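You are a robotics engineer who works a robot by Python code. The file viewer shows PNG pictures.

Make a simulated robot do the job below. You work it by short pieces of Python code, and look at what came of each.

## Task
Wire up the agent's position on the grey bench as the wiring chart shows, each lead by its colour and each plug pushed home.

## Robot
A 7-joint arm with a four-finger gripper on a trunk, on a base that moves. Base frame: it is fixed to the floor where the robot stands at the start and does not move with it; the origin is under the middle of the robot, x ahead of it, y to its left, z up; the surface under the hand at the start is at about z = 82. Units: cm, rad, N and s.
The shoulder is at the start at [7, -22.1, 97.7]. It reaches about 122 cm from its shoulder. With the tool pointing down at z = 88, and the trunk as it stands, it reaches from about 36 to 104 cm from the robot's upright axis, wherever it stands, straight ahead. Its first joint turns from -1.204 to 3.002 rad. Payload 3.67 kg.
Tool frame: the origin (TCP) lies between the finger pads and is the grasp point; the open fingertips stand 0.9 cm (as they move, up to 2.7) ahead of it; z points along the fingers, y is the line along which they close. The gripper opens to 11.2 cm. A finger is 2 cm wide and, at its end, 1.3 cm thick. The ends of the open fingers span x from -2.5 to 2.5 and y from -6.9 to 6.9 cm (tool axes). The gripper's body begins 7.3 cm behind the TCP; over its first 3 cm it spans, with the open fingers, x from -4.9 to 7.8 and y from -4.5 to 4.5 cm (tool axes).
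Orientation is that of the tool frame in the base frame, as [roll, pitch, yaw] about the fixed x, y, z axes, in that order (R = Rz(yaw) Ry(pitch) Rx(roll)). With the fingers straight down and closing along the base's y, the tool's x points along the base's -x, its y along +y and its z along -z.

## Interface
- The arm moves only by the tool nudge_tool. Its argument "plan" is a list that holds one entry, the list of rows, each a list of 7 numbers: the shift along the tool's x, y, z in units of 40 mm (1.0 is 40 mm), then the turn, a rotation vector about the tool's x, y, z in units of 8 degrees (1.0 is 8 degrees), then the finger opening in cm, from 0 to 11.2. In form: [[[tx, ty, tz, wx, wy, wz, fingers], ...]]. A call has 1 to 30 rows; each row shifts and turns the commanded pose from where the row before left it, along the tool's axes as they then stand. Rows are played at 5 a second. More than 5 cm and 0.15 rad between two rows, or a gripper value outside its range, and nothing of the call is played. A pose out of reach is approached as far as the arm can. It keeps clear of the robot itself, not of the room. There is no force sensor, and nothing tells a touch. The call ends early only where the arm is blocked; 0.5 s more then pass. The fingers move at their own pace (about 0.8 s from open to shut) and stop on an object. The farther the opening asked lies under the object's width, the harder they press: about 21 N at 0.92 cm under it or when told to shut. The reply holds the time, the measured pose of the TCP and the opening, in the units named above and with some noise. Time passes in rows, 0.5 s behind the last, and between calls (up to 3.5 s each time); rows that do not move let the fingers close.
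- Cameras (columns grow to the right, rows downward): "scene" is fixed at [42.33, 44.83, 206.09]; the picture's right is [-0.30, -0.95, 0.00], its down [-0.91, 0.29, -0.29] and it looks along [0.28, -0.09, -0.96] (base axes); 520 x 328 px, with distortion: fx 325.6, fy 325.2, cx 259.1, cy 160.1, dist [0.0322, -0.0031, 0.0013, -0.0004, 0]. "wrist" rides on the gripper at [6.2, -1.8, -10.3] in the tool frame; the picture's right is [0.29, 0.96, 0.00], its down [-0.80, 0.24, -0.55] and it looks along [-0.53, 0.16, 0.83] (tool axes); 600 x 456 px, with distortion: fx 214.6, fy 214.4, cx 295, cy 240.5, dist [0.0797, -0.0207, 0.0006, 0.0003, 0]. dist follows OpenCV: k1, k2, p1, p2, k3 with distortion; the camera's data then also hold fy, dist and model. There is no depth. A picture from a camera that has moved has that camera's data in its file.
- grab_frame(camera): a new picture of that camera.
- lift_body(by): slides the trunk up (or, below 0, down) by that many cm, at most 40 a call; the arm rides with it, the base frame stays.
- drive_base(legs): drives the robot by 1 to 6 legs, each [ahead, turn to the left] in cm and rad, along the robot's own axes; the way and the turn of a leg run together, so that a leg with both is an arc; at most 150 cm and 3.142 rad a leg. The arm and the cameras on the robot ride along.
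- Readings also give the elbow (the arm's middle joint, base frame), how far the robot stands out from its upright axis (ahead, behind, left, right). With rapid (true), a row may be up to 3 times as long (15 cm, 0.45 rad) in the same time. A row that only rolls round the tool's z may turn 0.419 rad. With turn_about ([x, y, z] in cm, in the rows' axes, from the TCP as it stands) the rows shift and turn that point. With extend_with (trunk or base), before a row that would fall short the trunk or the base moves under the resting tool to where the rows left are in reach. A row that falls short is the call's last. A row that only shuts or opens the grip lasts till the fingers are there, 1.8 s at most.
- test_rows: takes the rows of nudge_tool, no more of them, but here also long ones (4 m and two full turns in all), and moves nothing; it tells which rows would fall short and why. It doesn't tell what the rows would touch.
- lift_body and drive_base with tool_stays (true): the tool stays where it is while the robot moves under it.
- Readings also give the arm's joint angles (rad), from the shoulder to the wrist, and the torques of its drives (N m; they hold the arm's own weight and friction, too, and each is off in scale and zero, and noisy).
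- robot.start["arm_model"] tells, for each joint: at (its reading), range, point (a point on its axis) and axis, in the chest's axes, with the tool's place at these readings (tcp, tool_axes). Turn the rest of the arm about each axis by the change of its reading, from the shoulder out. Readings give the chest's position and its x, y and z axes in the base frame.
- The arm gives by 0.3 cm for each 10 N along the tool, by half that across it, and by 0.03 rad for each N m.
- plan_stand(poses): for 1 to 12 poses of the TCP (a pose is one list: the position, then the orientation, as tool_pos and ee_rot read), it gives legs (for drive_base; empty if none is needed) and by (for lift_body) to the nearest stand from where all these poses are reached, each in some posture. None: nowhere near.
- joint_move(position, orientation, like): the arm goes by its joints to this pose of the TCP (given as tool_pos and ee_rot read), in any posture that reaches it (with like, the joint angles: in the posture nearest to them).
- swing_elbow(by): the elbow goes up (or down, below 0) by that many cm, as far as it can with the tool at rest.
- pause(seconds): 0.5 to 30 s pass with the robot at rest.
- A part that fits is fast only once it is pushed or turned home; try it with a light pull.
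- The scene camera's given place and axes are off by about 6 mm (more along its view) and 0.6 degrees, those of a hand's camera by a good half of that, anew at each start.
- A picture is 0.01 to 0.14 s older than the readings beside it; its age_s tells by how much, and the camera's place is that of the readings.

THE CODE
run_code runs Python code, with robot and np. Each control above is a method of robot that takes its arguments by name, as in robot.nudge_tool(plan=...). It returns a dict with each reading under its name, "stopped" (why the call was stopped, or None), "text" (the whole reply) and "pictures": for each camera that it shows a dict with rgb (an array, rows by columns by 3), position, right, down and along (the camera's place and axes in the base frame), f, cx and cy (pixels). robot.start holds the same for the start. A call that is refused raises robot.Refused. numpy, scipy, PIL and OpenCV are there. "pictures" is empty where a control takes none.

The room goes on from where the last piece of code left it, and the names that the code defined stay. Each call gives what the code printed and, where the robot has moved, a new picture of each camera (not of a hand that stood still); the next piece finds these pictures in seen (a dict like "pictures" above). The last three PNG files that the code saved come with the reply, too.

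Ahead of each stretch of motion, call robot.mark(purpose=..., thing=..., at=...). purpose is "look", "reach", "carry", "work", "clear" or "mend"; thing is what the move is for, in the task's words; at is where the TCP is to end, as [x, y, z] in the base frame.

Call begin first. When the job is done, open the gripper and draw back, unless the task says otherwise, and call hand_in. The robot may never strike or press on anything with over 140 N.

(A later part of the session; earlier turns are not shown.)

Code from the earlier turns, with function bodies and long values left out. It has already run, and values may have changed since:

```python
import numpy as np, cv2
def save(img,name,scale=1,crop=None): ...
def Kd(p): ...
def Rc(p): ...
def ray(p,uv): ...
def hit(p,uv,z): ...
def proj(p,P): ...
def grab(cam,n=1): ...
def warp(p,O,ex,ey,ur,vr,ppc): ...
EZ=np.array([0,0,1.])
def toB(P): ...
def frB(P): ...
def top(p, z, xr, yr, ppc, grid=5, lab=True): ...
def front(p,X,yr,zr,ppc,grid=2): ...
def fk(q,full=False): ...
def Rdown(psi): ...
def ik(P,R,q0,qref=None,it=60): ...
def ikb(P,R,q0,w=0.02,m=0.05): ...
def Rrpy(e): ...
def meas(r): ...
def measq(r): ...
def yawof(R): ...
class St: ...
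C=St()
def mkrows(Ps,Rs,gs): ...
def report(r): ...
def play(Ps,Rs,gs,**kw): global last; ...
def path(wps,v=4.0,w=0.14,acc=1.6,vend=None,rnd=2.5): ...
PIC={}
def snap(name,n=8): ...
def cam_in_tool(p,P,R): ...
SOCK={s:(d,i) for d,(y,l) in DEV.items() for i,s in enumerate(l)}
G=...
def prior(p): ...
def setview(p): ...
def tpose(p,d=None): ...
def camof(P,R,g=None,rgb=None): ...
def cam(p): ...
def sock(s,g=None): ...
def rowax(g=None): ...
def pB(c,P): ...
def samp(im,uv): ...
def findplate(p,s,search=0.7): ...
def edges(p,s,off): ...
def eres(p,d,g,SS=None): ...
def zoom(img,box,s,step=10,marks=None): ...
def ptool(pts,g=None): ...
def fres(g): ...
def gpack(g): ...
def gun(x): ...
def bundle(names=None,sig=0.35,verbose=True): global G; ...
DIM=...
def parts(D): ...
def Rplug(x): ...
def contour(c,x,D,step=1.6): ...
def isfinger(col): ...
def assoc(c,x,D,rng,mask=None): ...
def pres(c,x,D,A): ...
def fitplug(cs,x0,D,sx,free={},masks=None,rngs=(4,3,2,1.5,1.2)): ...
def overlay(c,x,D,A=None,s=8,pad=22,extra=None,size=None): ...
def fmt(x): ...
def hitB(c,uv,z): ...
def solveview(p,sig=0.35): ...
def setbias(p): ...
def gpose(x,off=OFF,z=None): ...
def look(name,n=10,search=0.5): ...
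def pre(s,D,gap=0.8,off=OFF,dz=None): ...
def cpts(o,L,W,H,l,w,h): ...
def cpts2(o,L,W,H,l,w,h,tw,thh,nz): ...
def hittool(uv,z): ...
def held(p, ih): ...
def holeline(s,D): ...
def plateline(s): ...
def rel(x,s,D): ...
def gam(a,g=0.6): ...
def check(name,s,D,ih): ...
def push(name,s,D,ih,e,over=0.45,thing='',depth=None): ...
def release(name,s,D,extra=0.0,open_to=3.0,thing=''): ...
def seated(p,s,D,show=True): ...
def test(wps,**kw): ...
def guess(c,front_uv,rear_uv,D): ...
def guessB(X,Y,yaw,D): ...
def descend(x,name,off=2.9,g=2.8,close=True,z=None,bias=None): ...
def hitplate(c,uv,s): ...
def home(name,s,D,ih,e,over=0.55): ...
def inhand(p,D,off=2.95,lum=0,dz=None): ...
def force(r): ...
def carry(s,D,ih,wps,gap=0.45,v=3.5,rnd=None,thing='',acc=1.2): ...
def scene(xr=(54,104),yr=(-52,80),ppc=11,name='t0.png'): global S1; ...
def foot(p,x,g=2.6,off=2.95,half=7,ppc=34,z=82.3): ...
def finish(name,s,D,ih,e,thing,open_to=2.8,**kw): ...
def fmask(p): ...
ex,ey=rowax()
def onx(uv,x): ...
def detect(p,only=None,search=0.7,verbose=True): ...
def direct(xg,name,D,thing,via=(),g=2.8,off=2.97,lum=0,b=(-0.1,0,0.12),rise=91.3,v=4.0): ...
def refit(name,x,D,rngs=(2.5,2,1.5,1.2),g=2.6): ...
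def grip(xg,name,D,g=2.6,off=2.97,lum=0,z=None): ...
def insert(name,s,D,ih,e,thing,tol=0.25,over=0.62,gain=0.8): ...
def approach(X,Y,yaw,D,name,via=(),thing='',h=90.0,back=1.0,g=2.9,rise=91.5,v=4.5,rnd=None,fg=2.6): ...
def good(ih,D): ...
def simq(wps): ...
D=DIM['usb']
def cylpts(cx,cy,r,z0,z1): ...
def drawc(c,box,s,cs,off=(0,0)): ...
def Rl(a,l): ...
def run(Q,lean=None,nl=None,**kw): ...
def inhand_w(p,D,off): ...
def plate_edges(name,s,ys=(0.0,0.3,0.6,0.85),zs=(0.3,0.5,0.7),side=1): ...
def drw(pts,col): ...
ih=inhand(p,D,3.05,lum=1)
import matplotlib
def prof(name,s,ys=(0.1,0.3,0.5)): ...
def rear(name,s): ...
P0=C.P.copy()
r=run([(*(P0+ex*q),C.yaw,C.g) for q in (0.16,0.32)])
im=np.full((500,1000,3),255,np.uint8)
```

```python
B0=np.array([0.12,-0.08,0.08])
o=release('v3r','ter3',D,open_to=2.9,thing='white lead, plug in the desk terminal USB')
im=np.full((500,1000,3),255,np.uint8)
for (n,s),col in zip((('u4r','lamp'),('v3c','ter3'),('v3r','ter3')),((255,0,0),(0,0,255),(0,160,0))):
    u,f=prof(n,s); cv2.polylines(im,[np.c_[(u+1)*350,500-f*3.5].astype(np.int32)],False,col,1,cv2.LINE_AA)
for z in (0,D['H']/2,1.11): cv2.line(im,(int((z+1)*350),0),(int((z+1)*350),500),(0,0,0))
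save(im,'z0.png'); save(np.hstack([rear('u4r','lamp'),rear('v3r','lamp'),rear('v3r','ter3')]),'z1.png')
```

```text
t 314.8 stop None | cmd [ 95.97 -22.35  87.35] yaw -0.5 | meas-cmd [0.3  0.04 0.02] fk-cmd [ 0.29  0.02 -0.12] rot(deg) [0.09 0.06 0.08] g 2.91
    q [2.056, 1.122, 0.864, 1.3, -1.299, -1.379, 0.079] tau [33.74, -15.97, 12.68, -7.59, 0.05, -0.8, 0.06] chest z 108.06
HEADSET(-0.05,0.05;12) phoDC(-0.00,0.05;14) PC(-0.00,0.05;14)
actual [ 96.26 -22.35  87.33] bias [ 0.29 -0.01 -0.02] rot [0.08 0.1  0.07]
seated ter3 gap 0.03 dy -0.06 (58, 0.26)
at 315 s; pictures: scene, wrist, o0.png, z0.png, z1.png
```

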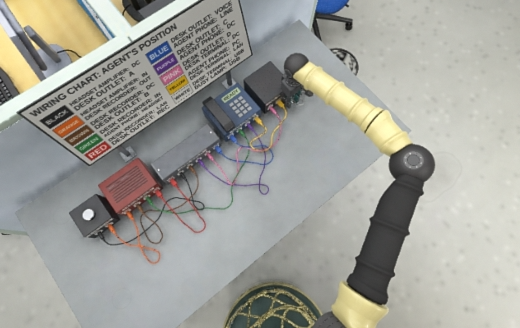

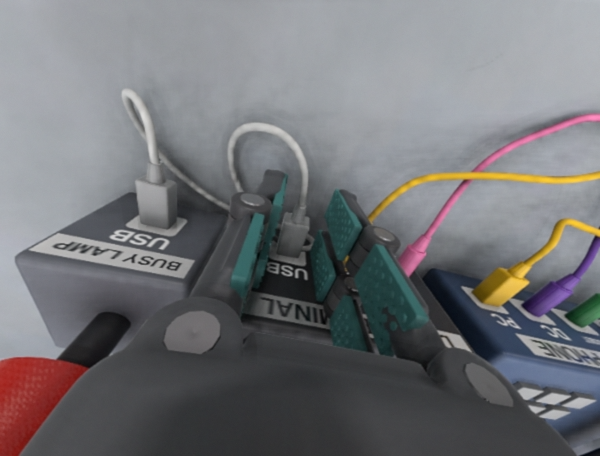

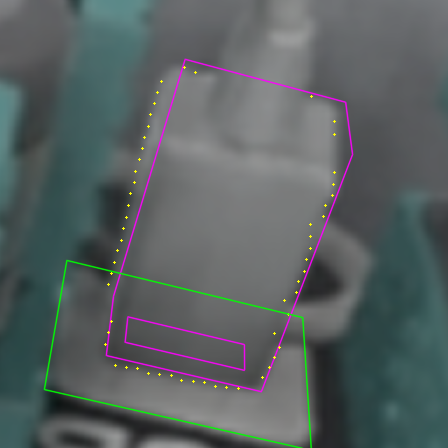

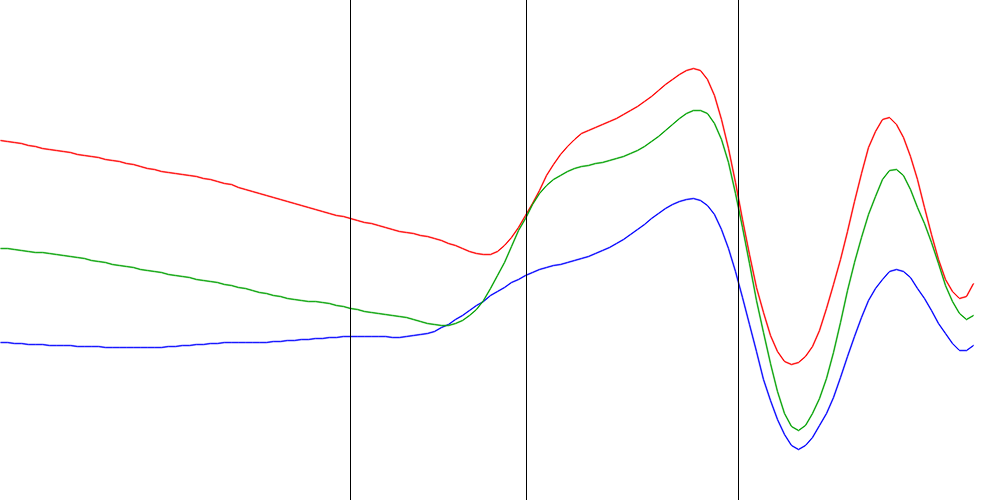

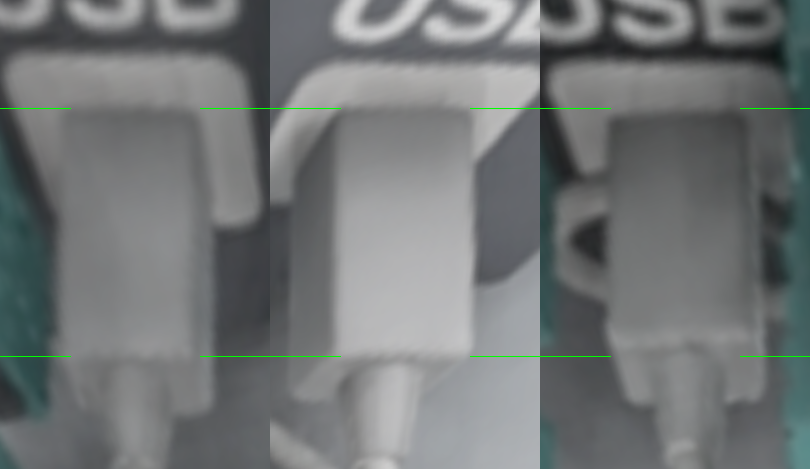

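```python
print(SOCK.keys(), DIM)
def seatfit(name,s,D,show=False):
    p=PIC[name]; c=cam(p); S=sock(s); x0=np.r_[S-ex*0.03,G['phi'],0,0]
    x,_,q,As=fitplug([c],x0,dict(D,l=0.01),[.3,.1,.02,.08,.1,.02],rngs=(2,1.5,1.2))
    print(name,s,'gap %.2f dy %.2f dz %.2f yaw %.1f pitch %.1f'%((S-x[:3])@ex,(x[:3]-S)@ey,x[2]-S[2],np.degrees(x[3]-G['phi']),np.degrees(x[4])),q)
    return x
def rearD(name,s,D):
    p=PIC[name]; c=cam(p); S=sock(s); c['rgb']=gam(c['rgb'],.7)
    img=top(c,S[2]+D['H']/2,(S[0]-4.2,S[0]+1.2),(S[1]-1.3,S[1]+1.3),60,grid=0)
    for d in (0,D['L']): cv2.line(img,(0,int((1.2+d)*60)),(40,int((1.2+d)*60)),(0,255,0)); cv2.line(img,(116,int((1.2+d)*60)),(156,int((1.2+d)*60)),(0,255,0))
    cv2.putText(img,name+' '+s,(2,12),0,0.4,(255,255,0)); return img
RS=[(k,min(SOCK,key=lambda s:abs(sock(s)[1]-PIC[k]['P'][1]))) for k in PIC if k.endswith('r') and 'P' in PIC[k]]; print(RS)
c=cam(PIC['v3r']); save(zoom(gam(c['rgb'],.65),(220,110,350,290),5,step=0),'z0.png')
```

```text
dict_keys(['amp1', 'amp2', 'rec1', 'rec2', 'rec3', 'rec4', 'REC', 'A', 'B', 'C', 'D', 'VOICE', 'LINE', 'HEADSET', 'phoDC', 'PC', 'terDC', 'ter2', 'ter3', 'lamp']) {'rj': {'kind': 'box', 'L': 2.7, 'W': 1.5, 'H': 1.06, 'l': 1.12, 'w': 1.15, 'h': 0.8, 'dzmax': 2.62}, 'usb': {'kind': 'box', 'L': np.float64(2.76), 'W': np.float64(1.56), 'H': np.float64(1.01), 'l': np.float64(0.76), 'w': np.float64(1.22), 'h': np.float64(0.42), 'dzmax': 2.65}, 'dc': {'kind': 'cyl', 'L': 2.6, 'W': 1.17, 'H': 1.17, 'l': 0.9, 'w': 0.55, 'h': 0.55}, 'jack': {'kind': 'cyl', 'L': 2.6, 'W': 1.17, 'H': 1.17, 'l': 1.4, 'w': 0.35, 'h': 0.35}}
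[('f3r', 'terDC'), ('g3r', 'PC'), ('h4r', 'ter2'), ('i4r', 'A'), ('j3r', 'amp1'), ('k3r', 'amp2'), ('l3r', 'rec1'), ('m3r', 'B'), ('n3r', 'rec2'), ('p5r', 'rec3'), ('q3r', 'D'), ('r3r', 'C'), ('s5r', 'rec4'), ('t3r', 'REC'), ('u4r', 'lamp'), ('v3r', 'ter3')]
at 315 s; pictures: z0.png
```

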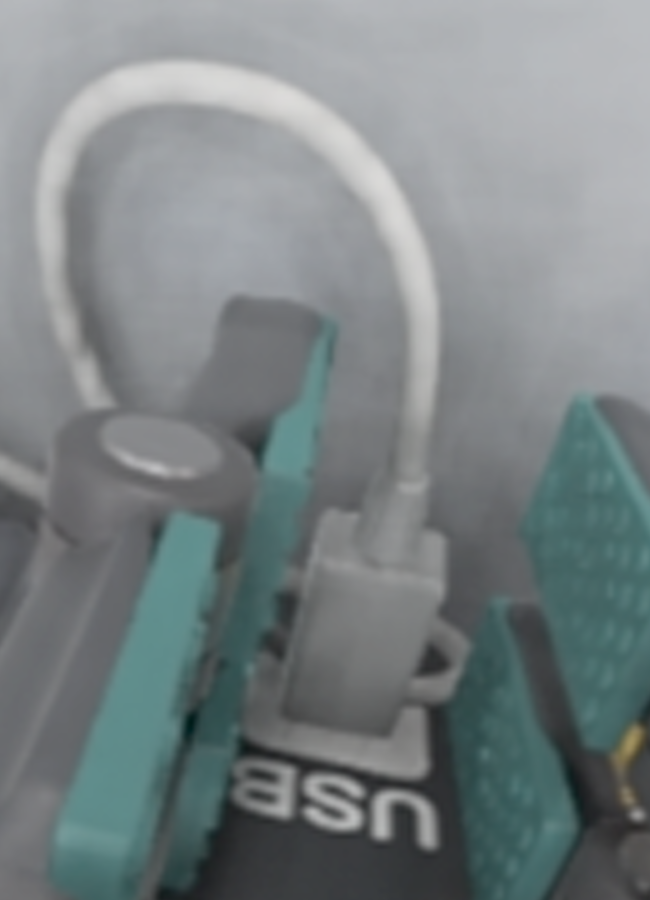

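```python
L=[('g3r','PC','rj'),('h4r','ter2','rj'),('s5r','rec4','rj'),('t3r','REC','rj'),('u4r','lamp','usb'),('v3r','ter3','usb')]
for n,s,k in L: seatfit(n,s,DIM[k])
seatfit('v3r','lamp',DIM['usb']); seatfit('v3r','PC',DIM['rj']); seatfit('u4r','ter2',DIM['rj'])
save(np.hstack([rearD(n,s,DIM[k]) for n,s,k in L]),'z1.png')
```

```text
g3r PC gap 0.09 dy -0.01 dz 0.01 yaw 1.3 pitch -7.8 (55, 0.21)
h4r ter2 gap 0.07 dy 0.00 dz 0.01 yaw 0.7 pitch -4.3 (55, 0.18)
s5r rec4 gap 0.06 dy 0.01 dz 0.01 yaw 1.2 pitch -2.3 (56, 0.25)
t3r REC gap 0.10 dy 0.00 dz 0.01 yaw 1.3 pitch -7.0 (54, 0.25)
u4r lamp gap -0.02 dy 0.06 dz 0.01 yaw 0.3 pitch 0.2 (50, 0.16)
v3r ter3 gap 0.08 dy -0.04 dz 0.02 yaw 2.5 pitch -3.5 (58, 0.29)
v3r lamp gap 0.02 dy 0.03 dz 0.01 yaw -3.4 pitch -5.7 (75, 0.18)
v3r PC gap 0.05 dy 0.00 dz 0.02 yaw 0.8 pitch -0.7 (64, 0.18)
u4r ter2 gap 0.05 dy 0.00 dz 0.02 yaw -0.7 pitch 0.2 (58, 0.23)
at 315 s; pictures: z1.png
```

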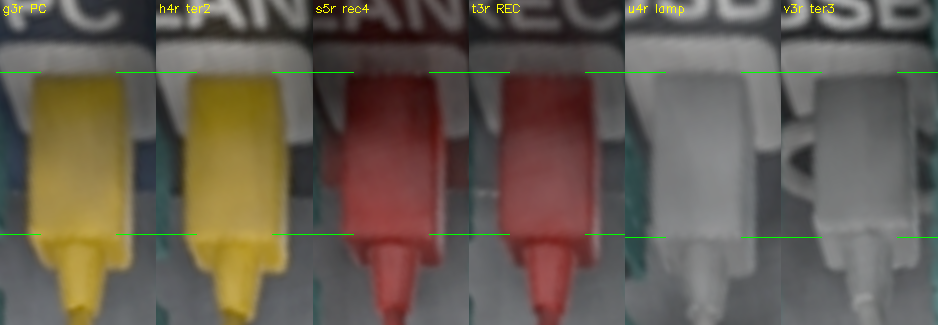

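```python
c=cam(PIC['v3r']); c['rgb']=gam(c['rgb'],.65); S=sock('ter3')
a=front(c,S[0]-0.17,(-26,-19),(81.5,87.5),90,grid=1)
for y in (-0.78,0.78):
    for z in (-0.505,0.505): cv2.drawMarker(a,(int((-19-S[1]-y)*90),int((87.5-S[2]-z)*90)),(0,255,0),cv2.MARKER_CROSS,10,1)
save(a,'z0.png')
c=cam(PIC['u4r']); c['rgb']=gam(c['rgb'],.65); save(front(c,S[0],(-24,-8),(82,95),40,grid=1),'z1.png')
```

```text
at 315 s; pictures: z0.png, z1.png
```

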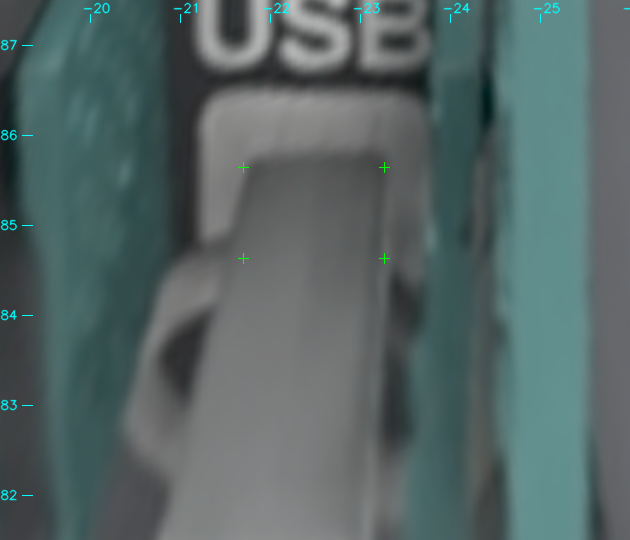

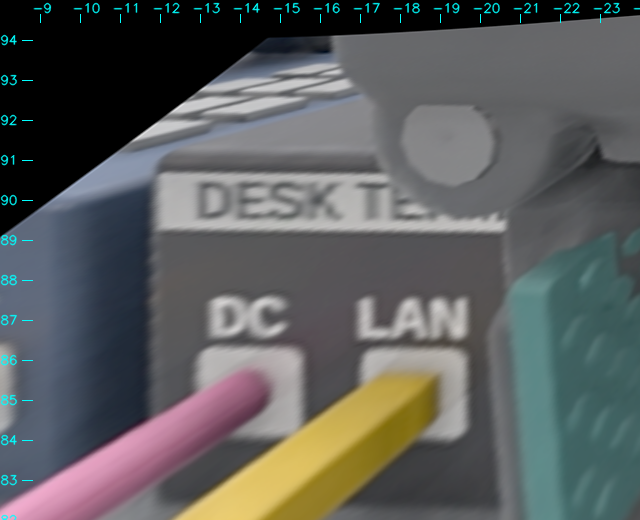

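```python
robot.mark(purpose='mend',thing='white lead, free the strand pinched under its plug in the desk terminal USB',at=[float(v) for v in frB([96.2,-22.5,86.3])])
run([(95.92,-22.47,87.55,C.yaw,2.25)]+[(95.92,-22.47,z,C.yaw,2.25) for z in (87.3,86.85,86.5,86.25)])
p=look('v4'); S=sock('ter3')
c=cam(p); c['rgb']=gam(c['rgb'],.65); save(zoom(c['rgb'],(240,150,350,290),6,step=0),'z0.png')
save(np.hstack([rear('u4r','lamp'),rear('v3r','ter3'),rear('v4','ter3')]),'z1.png')
```

```text
t 316.1 stop None | cmd [ 95.92 -22.47  86.25] yaw -0.5 | meas-cmd [0.43 0.14 0.34] fk-cmd [0.39 0.23 0.23] rot(deg) [0.21 0.06 0.08] g 2.26
    q [2.044, 1.117, 0.859, 1.295, -1.292, -1.365, 0.075] tau [32.67, -14.8, 13.54, -8.38, -0.03, -0.1, 0.25] chest z 108.17
phoDC(-0.00,0.15;12) PC(-0.05,0.15;13)
actual [ 96.3  -22.32  86.46] bias [0.38 0.15 0.21] rot [0.19 0.1  0.06]
at 316 s; pictures: scene, wrist, z0.png, z1.png
```

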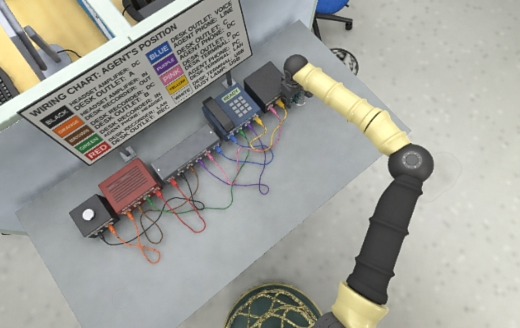

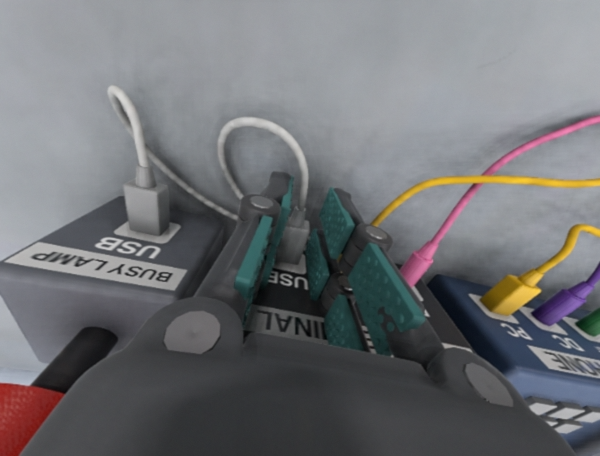

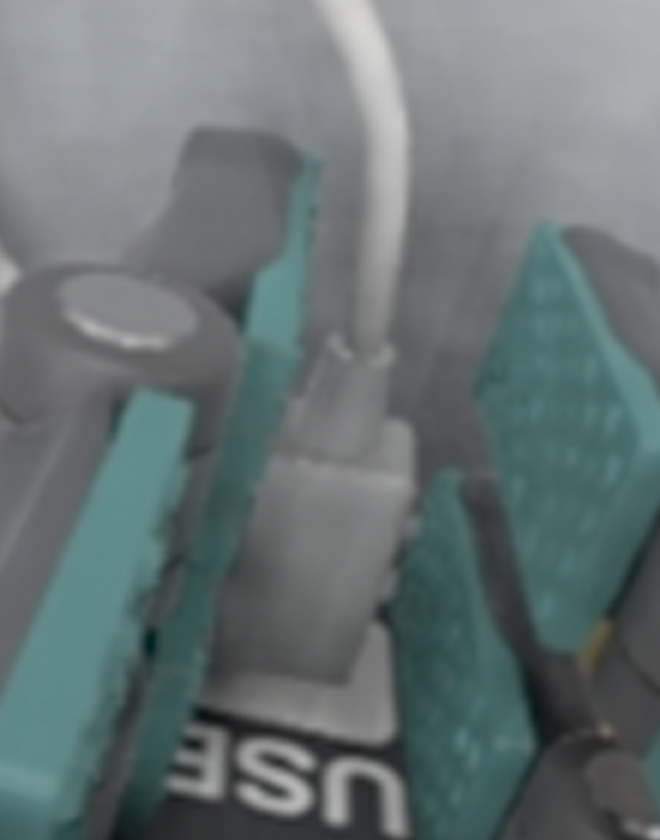

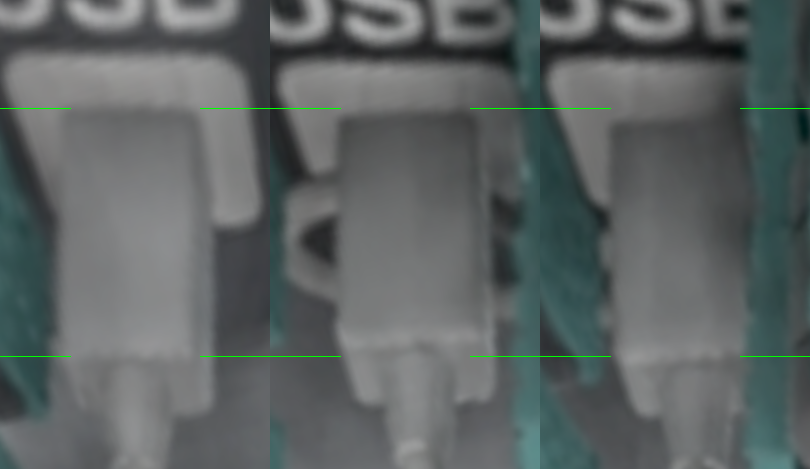

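```python
robot.mark(purpose='mend',thing='white lead, grip its plug again and push it home in the desk terminal USB',at=[float(v) for v in frB([95.85,-22.5,86.45])])
run([(95.6,-22.6,86.25,C.yaw,2.25),(95.33,-22.68,86.25,C.yaw,2.25),(95.33,-22.68,86.25,C.yaw,0.2)])
p=look('v5')
c=cam(p); c['rgb']=gam(c['rgb'],.65); save(zoom(c['rgb'],(260,190,335,290),7,step=0),'z0.png')
save(np.hstack([rear('u4r','lamp'),rear('v4','ter3'),rear('v5','ter3')]),'z1.png')
```

```text
t 317.8 stop None | cmd [ 95.33 -22.68  86.25] yaw -0.5 | meas-cmd [0.37 0.18 0.06] fk-cmd [0.26 0.24 0.13] rot(deg) [0.32 0.17 0.14] g 1.59
    q [2.056, 1.133, 0.852, 1.314, -1.299, -1.365, 0.079] tau [32.74, -15.59, 13.53, -8.05, -0.01, -0.53, 0.21] chest z 108.17
phoDC(-0.00,-0.00;12) PC(-0.05,-0.00;13)
actual [ 95.64 -22.51  86.37] bias [0.31 0.17 0.12] rot [0.31 0.13 0.09]
at 318 s; pictures: scene, wrist, z0.png, z1.png
```

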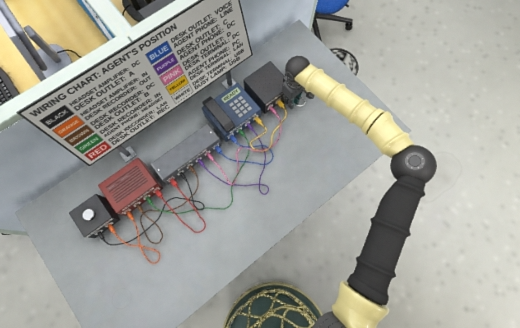

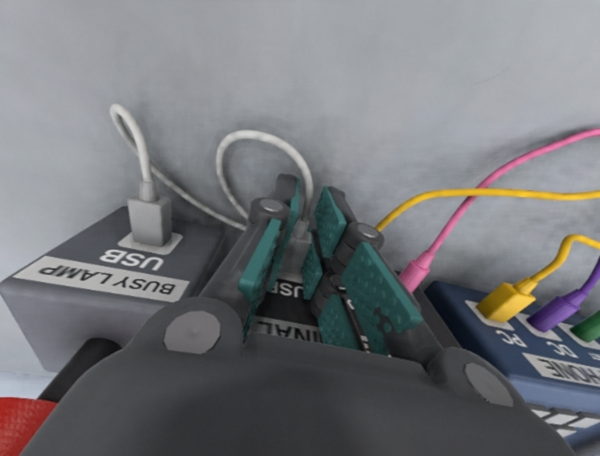

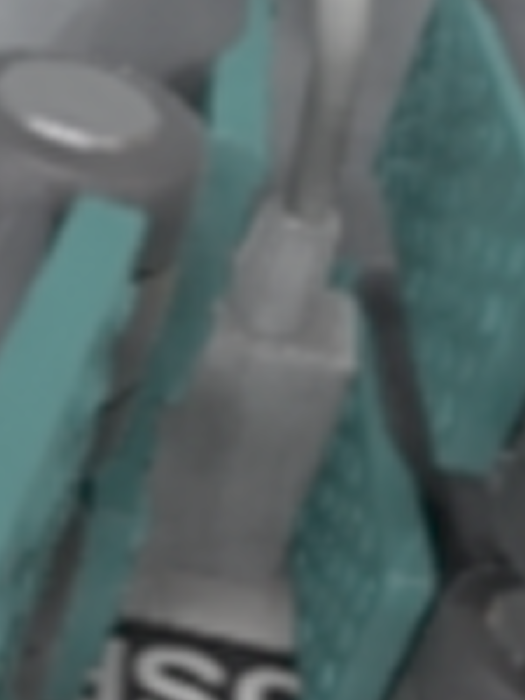

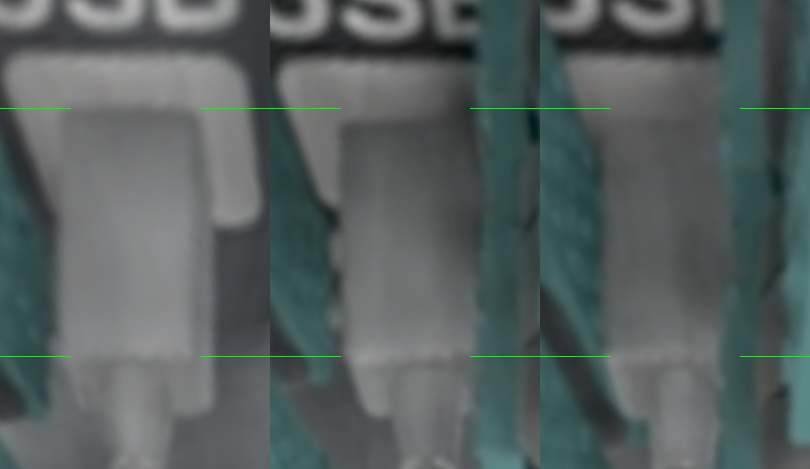

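```python
P0=C.P.copy(); dP=ex*0.62+EZ*-0.2
r=run([(*(P0+dP*q),C.yaw,C.g) for q in (0.33,0.67,1.0)],lean=3.0); p=look('v6'); print('force %.1f'%force(r))
im=np.full((500,1000,3),255,np.uint8)
for (n,s),col in zip((('u4c','lamp'),('v5','ter3'),('v6','ter3')),((255,0,0),(0,0,255),(0,160,0))):
    u,f=prof(n,s); cv2.polylines(im,[np.c_[(u+1)*350,500-f*3.5].astype(np.int32)],False,col,1,cv2.LINE_AA)
for z in (0,D['H']/2,1.11): cv2.line(im,(int((z+1)*350),0),(int((z+1)*350),500),(0,0,0))
save(im,'z0.png'); save(np.hstack([rear('u4c','lamp'),rear('v5','ter3'),rear('v6','ter3')]),'z1.png')
```

```text
t 318.6 stop None | cmd [ 95.95 -22.69  86.05] yaw -0.5 | meas-cmd [-0.22  0.42  0.23] fk-cmd [-0.13  0.28  0.12] rot(deg) [-0.03  0.71  0.54] g 1.55
    q [2.059, 1.145, 0.852, 1.333, -1.316, -1.325, 0.084] tau [34.57, -21.17, 17.89, -9.0, -0.58, 2.21, 0.18] chest z 108.13
phoDC(0.15,0.10;12) PC(0.10,0.10;13)
actual [ 95.83 -22.47  86.18] bias [-0.12  0.21  0.13] rot [-0.    0.74  0.43]
force 11.9
at 319 s; pictures: scene, wrist, z0.png, z1.png
```

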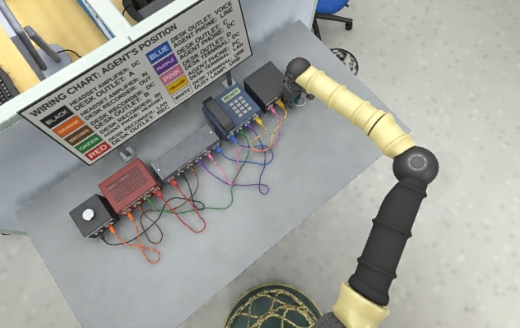

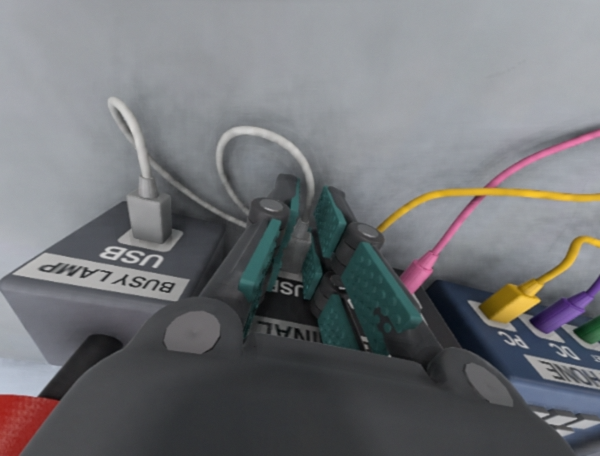

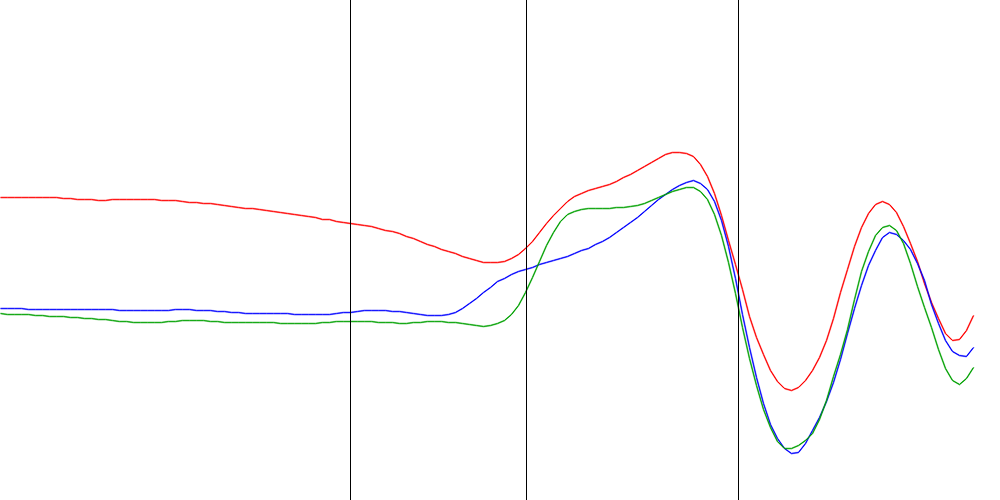

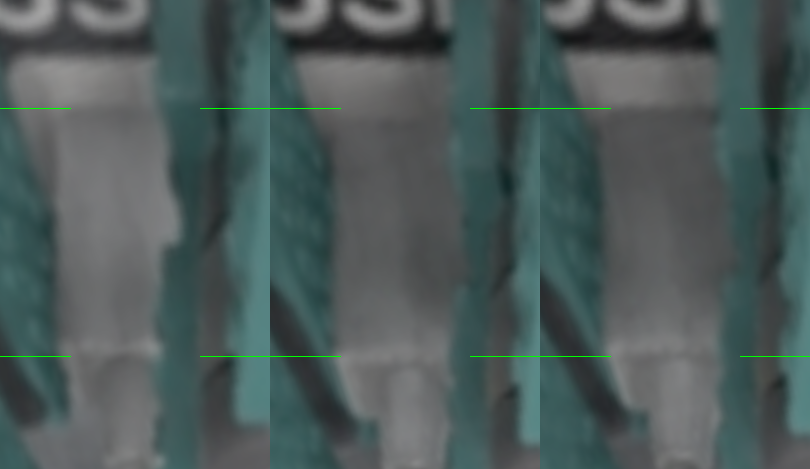

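```python
robot.mark(purpose='work',thing='white lead, light pull on its plug in the desk terminal USB',at=[float(v) for v in frB([95.8,-22.5,86.2])])
r=run([(95.62,-22.66,86.07,C.yaw,C.g),(95.33,-22.64,86.08,C.yaw,C.g)]); p=look('v7'); print('force %.1f'%force(r))
im=np.full((500,1000,3),255,np.uint8)
for (n,s),col in zip((('v6','ter3'),('v5','ter3'),('v7','ter3')),((255,0,0),(0,0,255),(0,160,0))):
    u,f=prof(n,s); cv2.polylines(im,[np.c_[(u+1)*350,500-f*3.5].astype(np.int32)],False,col,1,cv2.LINE_AA)
for z in (0,D['H']/2,1.11): cv2.line(im,(int((z+1)*350),0),(int((z+1)*350),500),(0,0,0))
save(im,'z0.png'); save(np.hstack([rear('v6','ter3'),rear('v7','ter3')]),'z1.png')
```

```text
t 319.4 stop None | cmd [ 95.33 -22.64  86.08] yaw -0.5 | meas-cmd [0.38 0.39 0.16] fk-cmd [0.51 0.27 0.25] rot(deg) [0.09 0.13 0.15] g 1.55
    q [2.068, 1.155, 0.85, 1.346, -1.323, -1.316, 0.091] tau [29.64, -16.18, 11.37, -6.58, 0.14, -0.99, 0.13] chest z 108.23
phoDC(0.10,0.10;12) PC(0.10,0.10;13)
actual [ 95.8  -22.47  86.16] bias [0.47 0.17 0.08] rot [0.05 0.18 0.27]
force -1.2
at 319 s; pictures: scene, wrist, z0.png, z1.png
```

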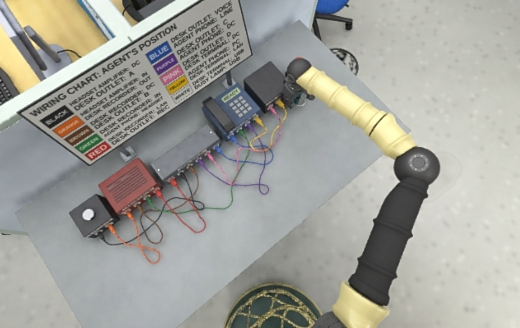

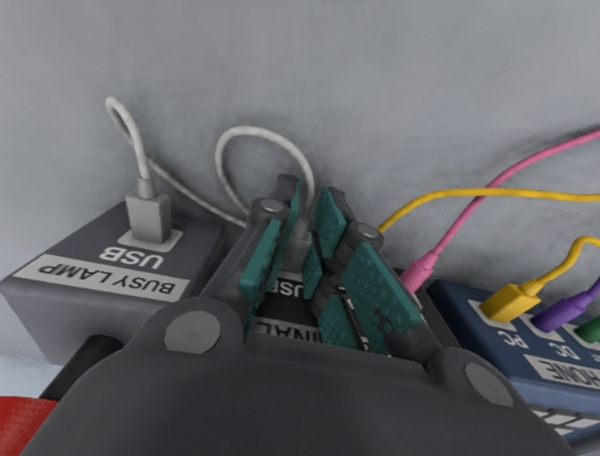

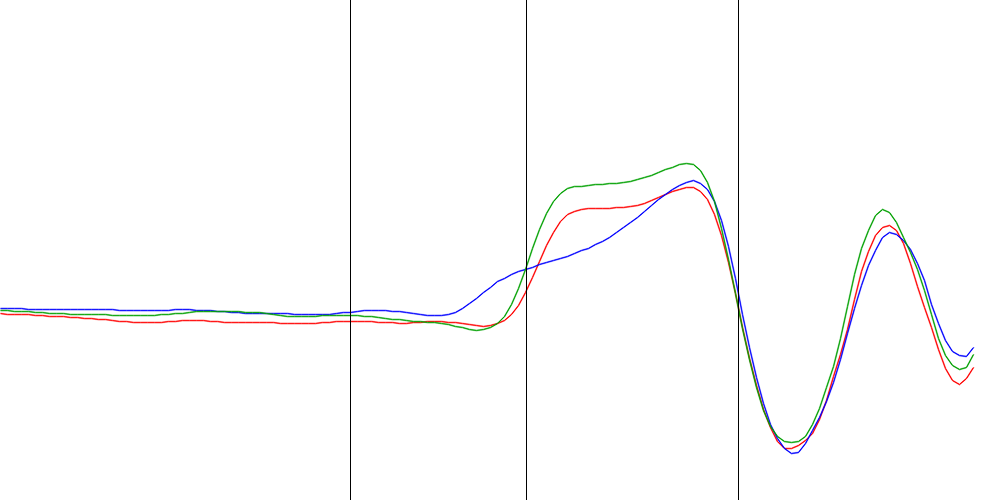

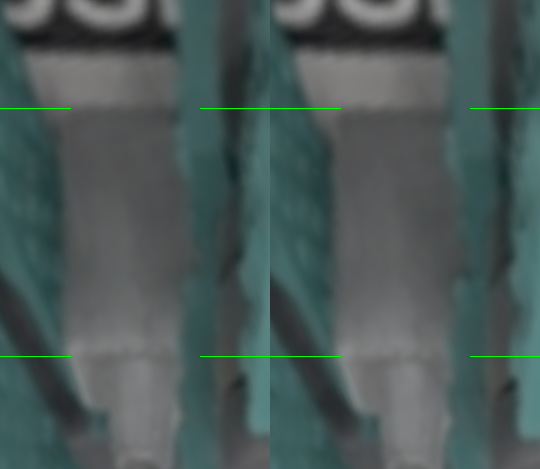

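```python
r=run([(95.15,-22.64,86.08,C.yaw,C.g)]); p=look('v8'); print('force %.1f'%force(r))
im=np.full((500,1000,3),255,np.uint8)
for (n,s),col in zip((('v7','ter3'),('v5','ter3'),('v8','ter3')),((255,0,0),(0,0,255),(0,160,0))):
    u,f=prof(n,s); cv2.polylines(im,[np.c_[(u+1)*350,500-f*3.5].astype(np.int32)],False,col,1,cv2.LINE_AA)
for z in (0,D['H']/2,1.11): cv2.line(im,(int((z+1)*350),0),(int((z+1)*350),500),(0,0,0))
save(im,'z0.png'); save(np.hstack([rear('v7','ter3'),rear('v8','ter3')]),'z1.png')
```

```text
t 319.9 stop None | cmd [ 95.15 -22.64  86.08] yaw -0.5 | meas-cmd [0.35 0.27 0.12] fk-cmd [0.55 0.23 0.22] rot(deg) [0.21 0.08 0.38] g 1.55
    q [2.072, 1.159, 0.848, 1.351, -1.325, -1.316, 0.091] tau [30.45, -14.05, 11.96, -7.23, 0.01, -2.51, 0.13] chest z 108.22
phoDC(0.40,-0.10;12) PC(0.30,-0.10;13)
actual [ 95.68 -22.52  86.18] bias [0.53 0.12 0.1 ] rot [0.11 0.11 0.34]
force -7.4
at 320 s; pictures: scene, wrist, z0.png, z1.png
```

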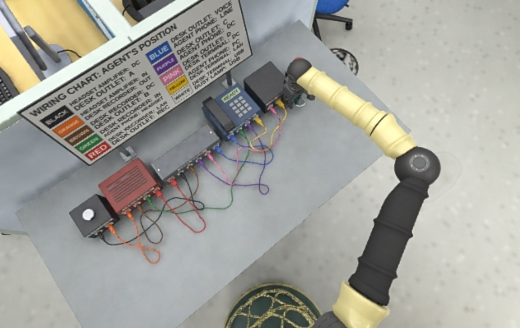

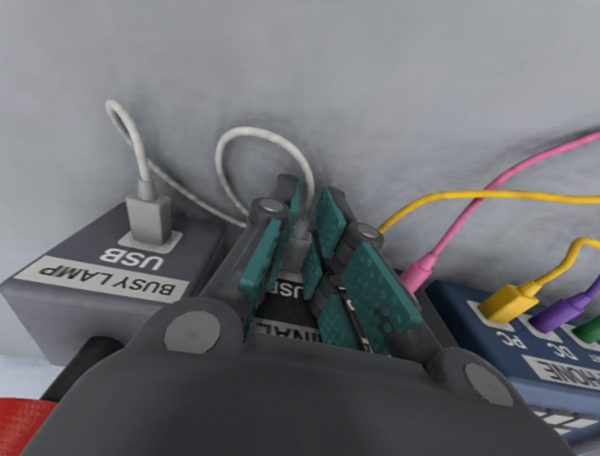

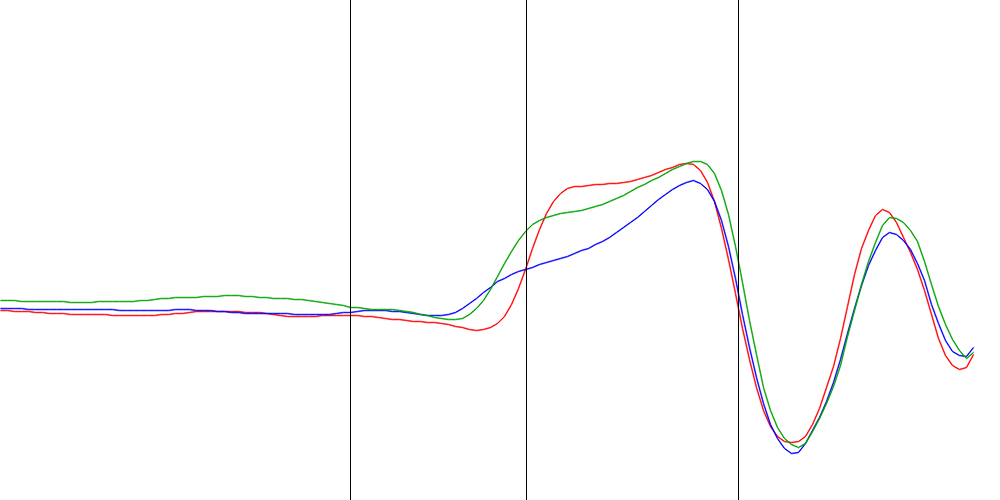

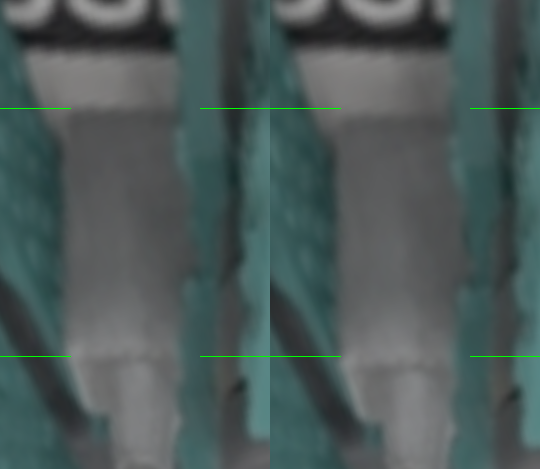

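```python
robot.mark(purpose='work',thing='white lead, push plug home in the desk terminal USB',at=[float(v) for v in frB([95.85,-22.5,86.2])])
r=run([(x_,-22.65,86.06,C.yaw,C.g) for x_ in (95.5,95.85,96.15)]); p=look('v9'); print('force %.1f'%force(r))
im=np.full((500,1000,3),255,np.uint8)
for (n,s),col in zip((('u4c','lamp'),('v6','ter3'),('v9','ter3')),((255,0,0),(0,0,255),(0,160,0))):
    u,f=prof(n,s); cv2.polylines(im,[np.c_[(u+1)*350,500-f*3.5].astype(np.int32)],False,col,1,cv2.LINE_AA)
for z in (0,D['H']/2,1.11): cv2.line(im,(int((z+1)*350),0),(int((z+1)*350),500),(0,0,0))
save(im,'z0.png'); save(np.hstack([rear('u4c','lamp'),rear('v6','ter3'),rear('v9','ter3')]),'z1.png')
```

```text
t 320.7 stop None | cmd [ 96.15 -22.65  86.06] yaw -0.5 | meas-cmd [-0.35  0.07 -0.04] fk-cmd [-0.46  0.27  0.17] rot(deg) [0.21 0.71 0.27] g 1.55
    q [2.046, 1.147, 0.873, 1.328, -1.319, -1.33, 0.082] tau [37.34, -21.75, 18.55, -10.58, -1.68, 4.02, 0.23] chest z 108.03
phoDC(0.10,-0.00;12) PC(0.05,-0.00;13)
actual [ 95.79 -22.52  86.19] bias [-0.36  0.13  0.13] rot [0.24 0.7  0.31]
force 19.3
at 321 s; pictures: scene, wrist, z0.png, z1.png
```

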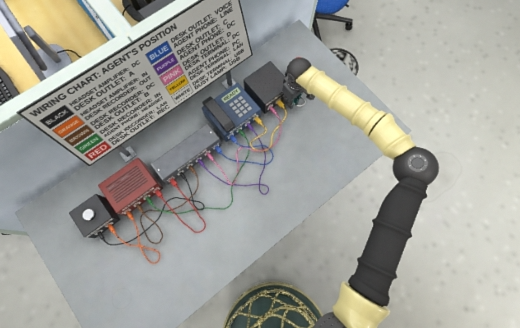

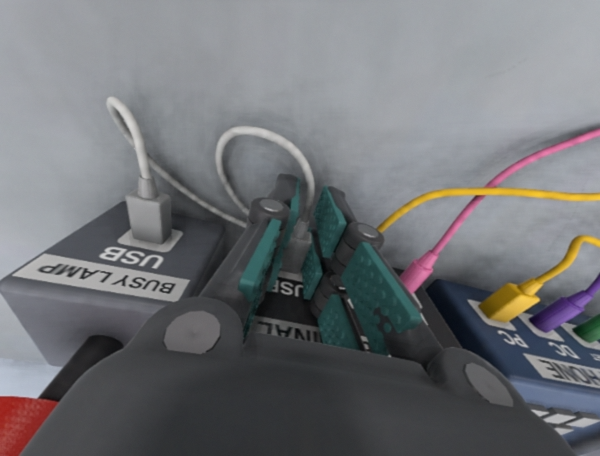

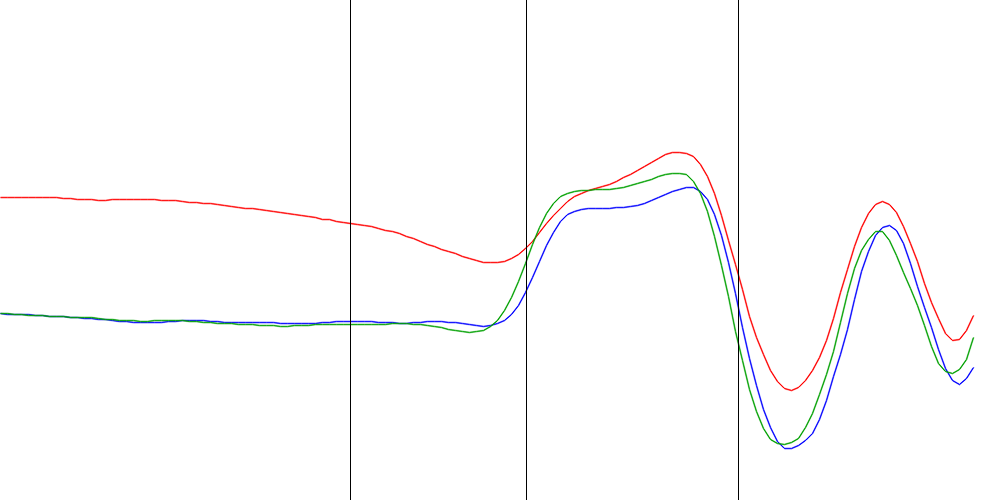

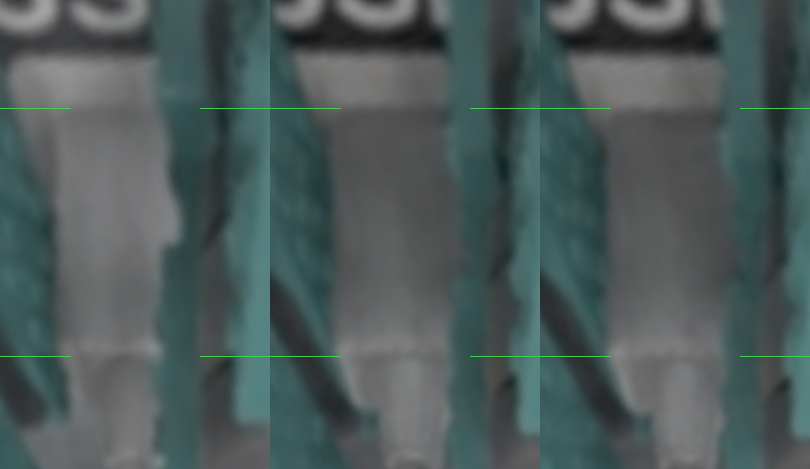

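```python
robot.mark(purpose='clear',thing='white lead, plug in the desk terminal USB',at=[float(v) for v in frB([95.0,-22.5,91])])
run([(95.68,-22.62,86.08,C.yaw,C.g),(95.68,-22.62,86.08,C.yaw,2.8)]); p=look('v9r'); seated(p,'ter3',D)
save(np.hstack([rear('u4r','lamp'),rear('v3r','ter3'),rear('v9r','ter3')]),'z1.png')
```

```text
t 321.7 stop None | cmd [ 95.68 -22.62  86.08] yaw -0.5 | meas-cmd [0.26 0.08 0.09] fk-cmd [0.33 0.09 0.13] rot(deg) [ 0.09 -0.09  0.09] g 2.86
    q [2.054, 1.157, 0.871, 1.342, -1.332, -1.318, 0.094] tau [32.4, -16.38, 15.23, -6.71, 0.14, -0.58, 0.35] chest z 108.1
phoDC(-0.05,0.10;12) PC(-0.05,0.10;13)
actual [ 95.98 -22.57  86.17] bias [0.3  0.05 0.09] rot [ 0.03 -0.15  0.1 ]
seated ter3 gap -0.01 dy 0.00 (60, 0.24)
at 322 s; pictures: scene, wrist, o0.png, z1.png
```

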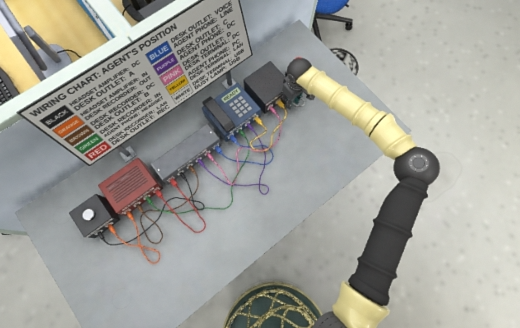

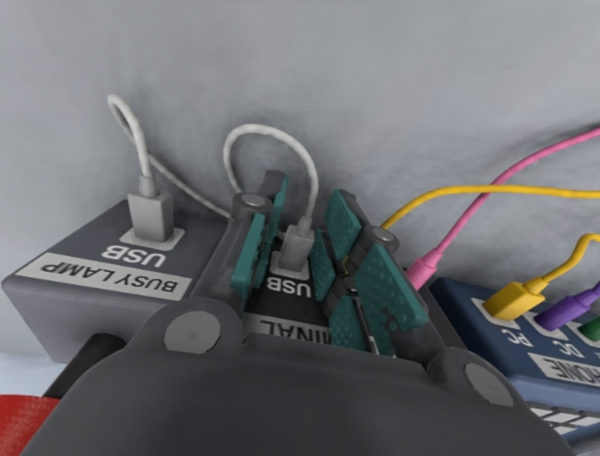

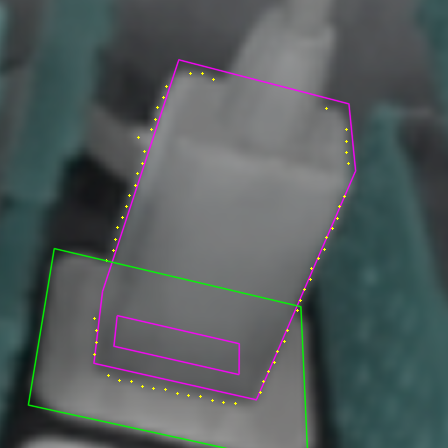

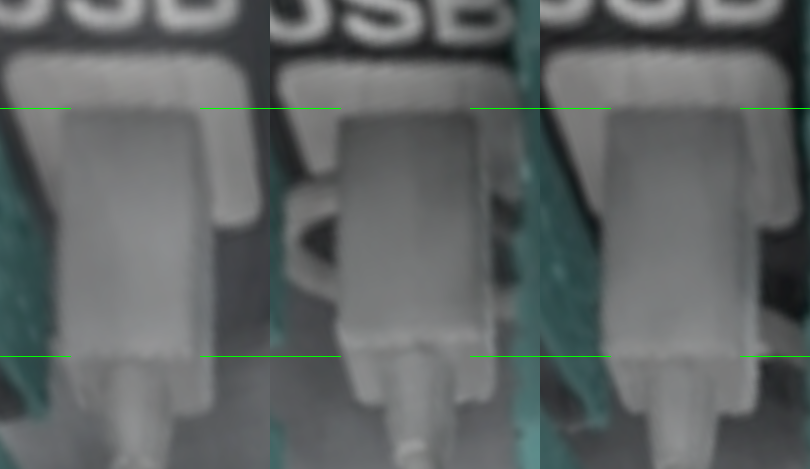

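```python
KIND=dict(amp1='dc',amp2='jack',rec1='jack',rec2='dc',rec3='jack',rec4='rj',REC='rj',A='dc',B='dc',C='dc',D='dc',VOICE='rj',LINE='rj',HEADSET='jack',phoDC='dc',PC='rj',terDC='dc',ter2='rj',ter3='usb',lamp='usb')
names=[k for k in PIC if 'P' in PIC[k] and PIC[k].get('E')]
print([(k,PIC[k]['P'][:2].round(0).tolist()) for k in names][-60:])
def tile(name,s):
    Dk=DIM[KIND[s]]; p=PIC[name]; c=cam(p); S=sock(s); c['rgb']=gam(c['rgb'],.7)
    z=S[2]+(Dk['H']/2 if Dk['kind']=='box' else 0)
    img=top(c,z,(S[0]-3.8,S[0]+1.6),(S[1]-1.4,S[1]+1.4),50,grid=0)
    for d in (0,Dk['L']): cv2.line(img,(0,int((1.6+d)*50)),(30,int((1.6+d)*50)),(0,255,0)); cv2.line(img,(110,int((1.6+d)*50)),(140,int((1.6+d)*50)),(0,255,0))
    cv2.putText(img,name+' '+s,(2,12),0,0.4,(255,255,0)); return img
T=[tile(n,s) for n,s in RS if s not in('ter3',)]+[tile('v9r','ter3')]
save(np.vstack([np.hstack(T[:8]),np.hstack(T[8:])]),'z1.png')
```

```text
[('k3c', [97.0, 61.0]), ('k3r', [97.0, 61.0]), ('l2', [95.0, 54.0]), ('l3b', [96.0, 54.0]), ('l3c', [97.0, 54.0]), ('l3r', [97.0, 54.0]), ('m2', [95.0, 26.0]), ('m3b', [96.0, 26.0]), ('m3c', [97.0, 26.0]), ('m3r', [96.0, 26.0]), ('n2', [95.0, 49.0]), ('n3b', [96.0, 49.0]), ('n3c', [97.0, 49.0]), ('n3r', [97.0, 49.0]), ('p3', [84.0, 40.0]), ('p4', [95.0, 45.0]), ('p5b', [96.0, 45.0]), ('p5c', [97.0, 45.0]), ('p5r', [96.0, 45.0]), ('q2', [95.0, 18.0]), ('q3b', [96.0, 18.0]), ('q3c', [97.0, 18.0]), ('q3r', [97.0, 18.0]), ('r0', [87.0, -21.0]), ('r1', [88.0, -21.0]), ('r2', [95.0, 22.0]), ('r3a', [95.0, 22.0]), ('r3b', [96.0, 22.0]), ('r3c', [97.0, 21.0]), ('r3r', [96.0, 21.0]), ('s0', [74.0, -30.0]), ('s1', [74.0, -30.0]), ('s2', [74.0, -29.0]), ('s4', [95.0, 41.0]), ('s5b', [96.0, 41.0]), ('s5c', [97.0, 41.0]), ('s5r', [97.0, 41.0]), ('t0', [71.0, 18.0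]), ('t1', [71.0, 17.0]), ('t2', [95.0, 34.0]), ('t3b', [96.0, 34.0]), ('t3c', [97.0, 34.0]), ('t3r', [96.0, 34.0]), ('u2', [93.0, -31.0]), ('u3', [94.0, -31.0]), ('u4b', [94.0, -31.0]), ('u4c', [95.0, -31.0]), ('u4r', [95.0, -31.0]), ('v2', [94.0, -22.0]), ('v3b', [95.0, -22.0]), ('v3c', [96.0, -22.0]), ('v3d', [96.0, -22.0]), ('v3r', [96.0, -22.0]), ('v4', [96.0, -22.0]), ('v5', [95.0, -23.0]), ('v6', [96.0, -23.0]), ('v7', [95.0, -23.0]), ('v8', [95.0, -23.0]), ('v9', [96.0, -23.0]), ('v9r', [96.0, -23.0])]
Traceback (most recent call last):
  File "code156", line 12, in <module>
    save(np.vstack([np.hstack(T[:8]),np.hstack(T[8:])]),'z1.png')
         ~~~~~~~~~^^^^^^^^^^^^^^^^^^^^^^^^^^^^^^^^^^^^^
ValueError: all the input array dimensions except for the concatenation axis must match exactly, but along dimension 1, the array at index 0 has size 1123 and the array at index 1 has size 1120
at 322 s; pictures: none, as the robot has not moved
```

```python
def sheet(L,n=8):
    T=[cv2.resize(tile(a,b),(140,270)) for a,b in L]; T+=[np.zeros_like(T[0])]*(-len(T)%n)
    return np.vstack([np.hstack(T[i:i+n]) for i in range(0,len(T),n)])
save(sheet([(n,s) for n,s in RS if s!='ter3']+[('v9r','ter3')]),'z0.png')
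# latest views in which each plug shows
L=[('s5r','rec1'),('s5r','rec2'),('t3r','rec3'),('t3r','rec4'),('t3r','B'),('t3r','C'),('t3r','D'),('r3r','VOICE'),('r3r','A'),('r3r','LINE'),('q3r','LINE'),('q3r','HEADSET'),('v3r','HEADSET'),('v3r','phoDC'),('v3r','PC'),('u4r','terDC'),('u4r','ter2'),('v9r','lamp'),('p5r','amp2'),('n3r','amp2'),('n3r','amp1'),('l3r','amp1'),('s5r','A'),('s5r','REC')]
save(sheet(L),'z1.png')
```

```text
at 322 s; pictures: z0.png, z1.png
```

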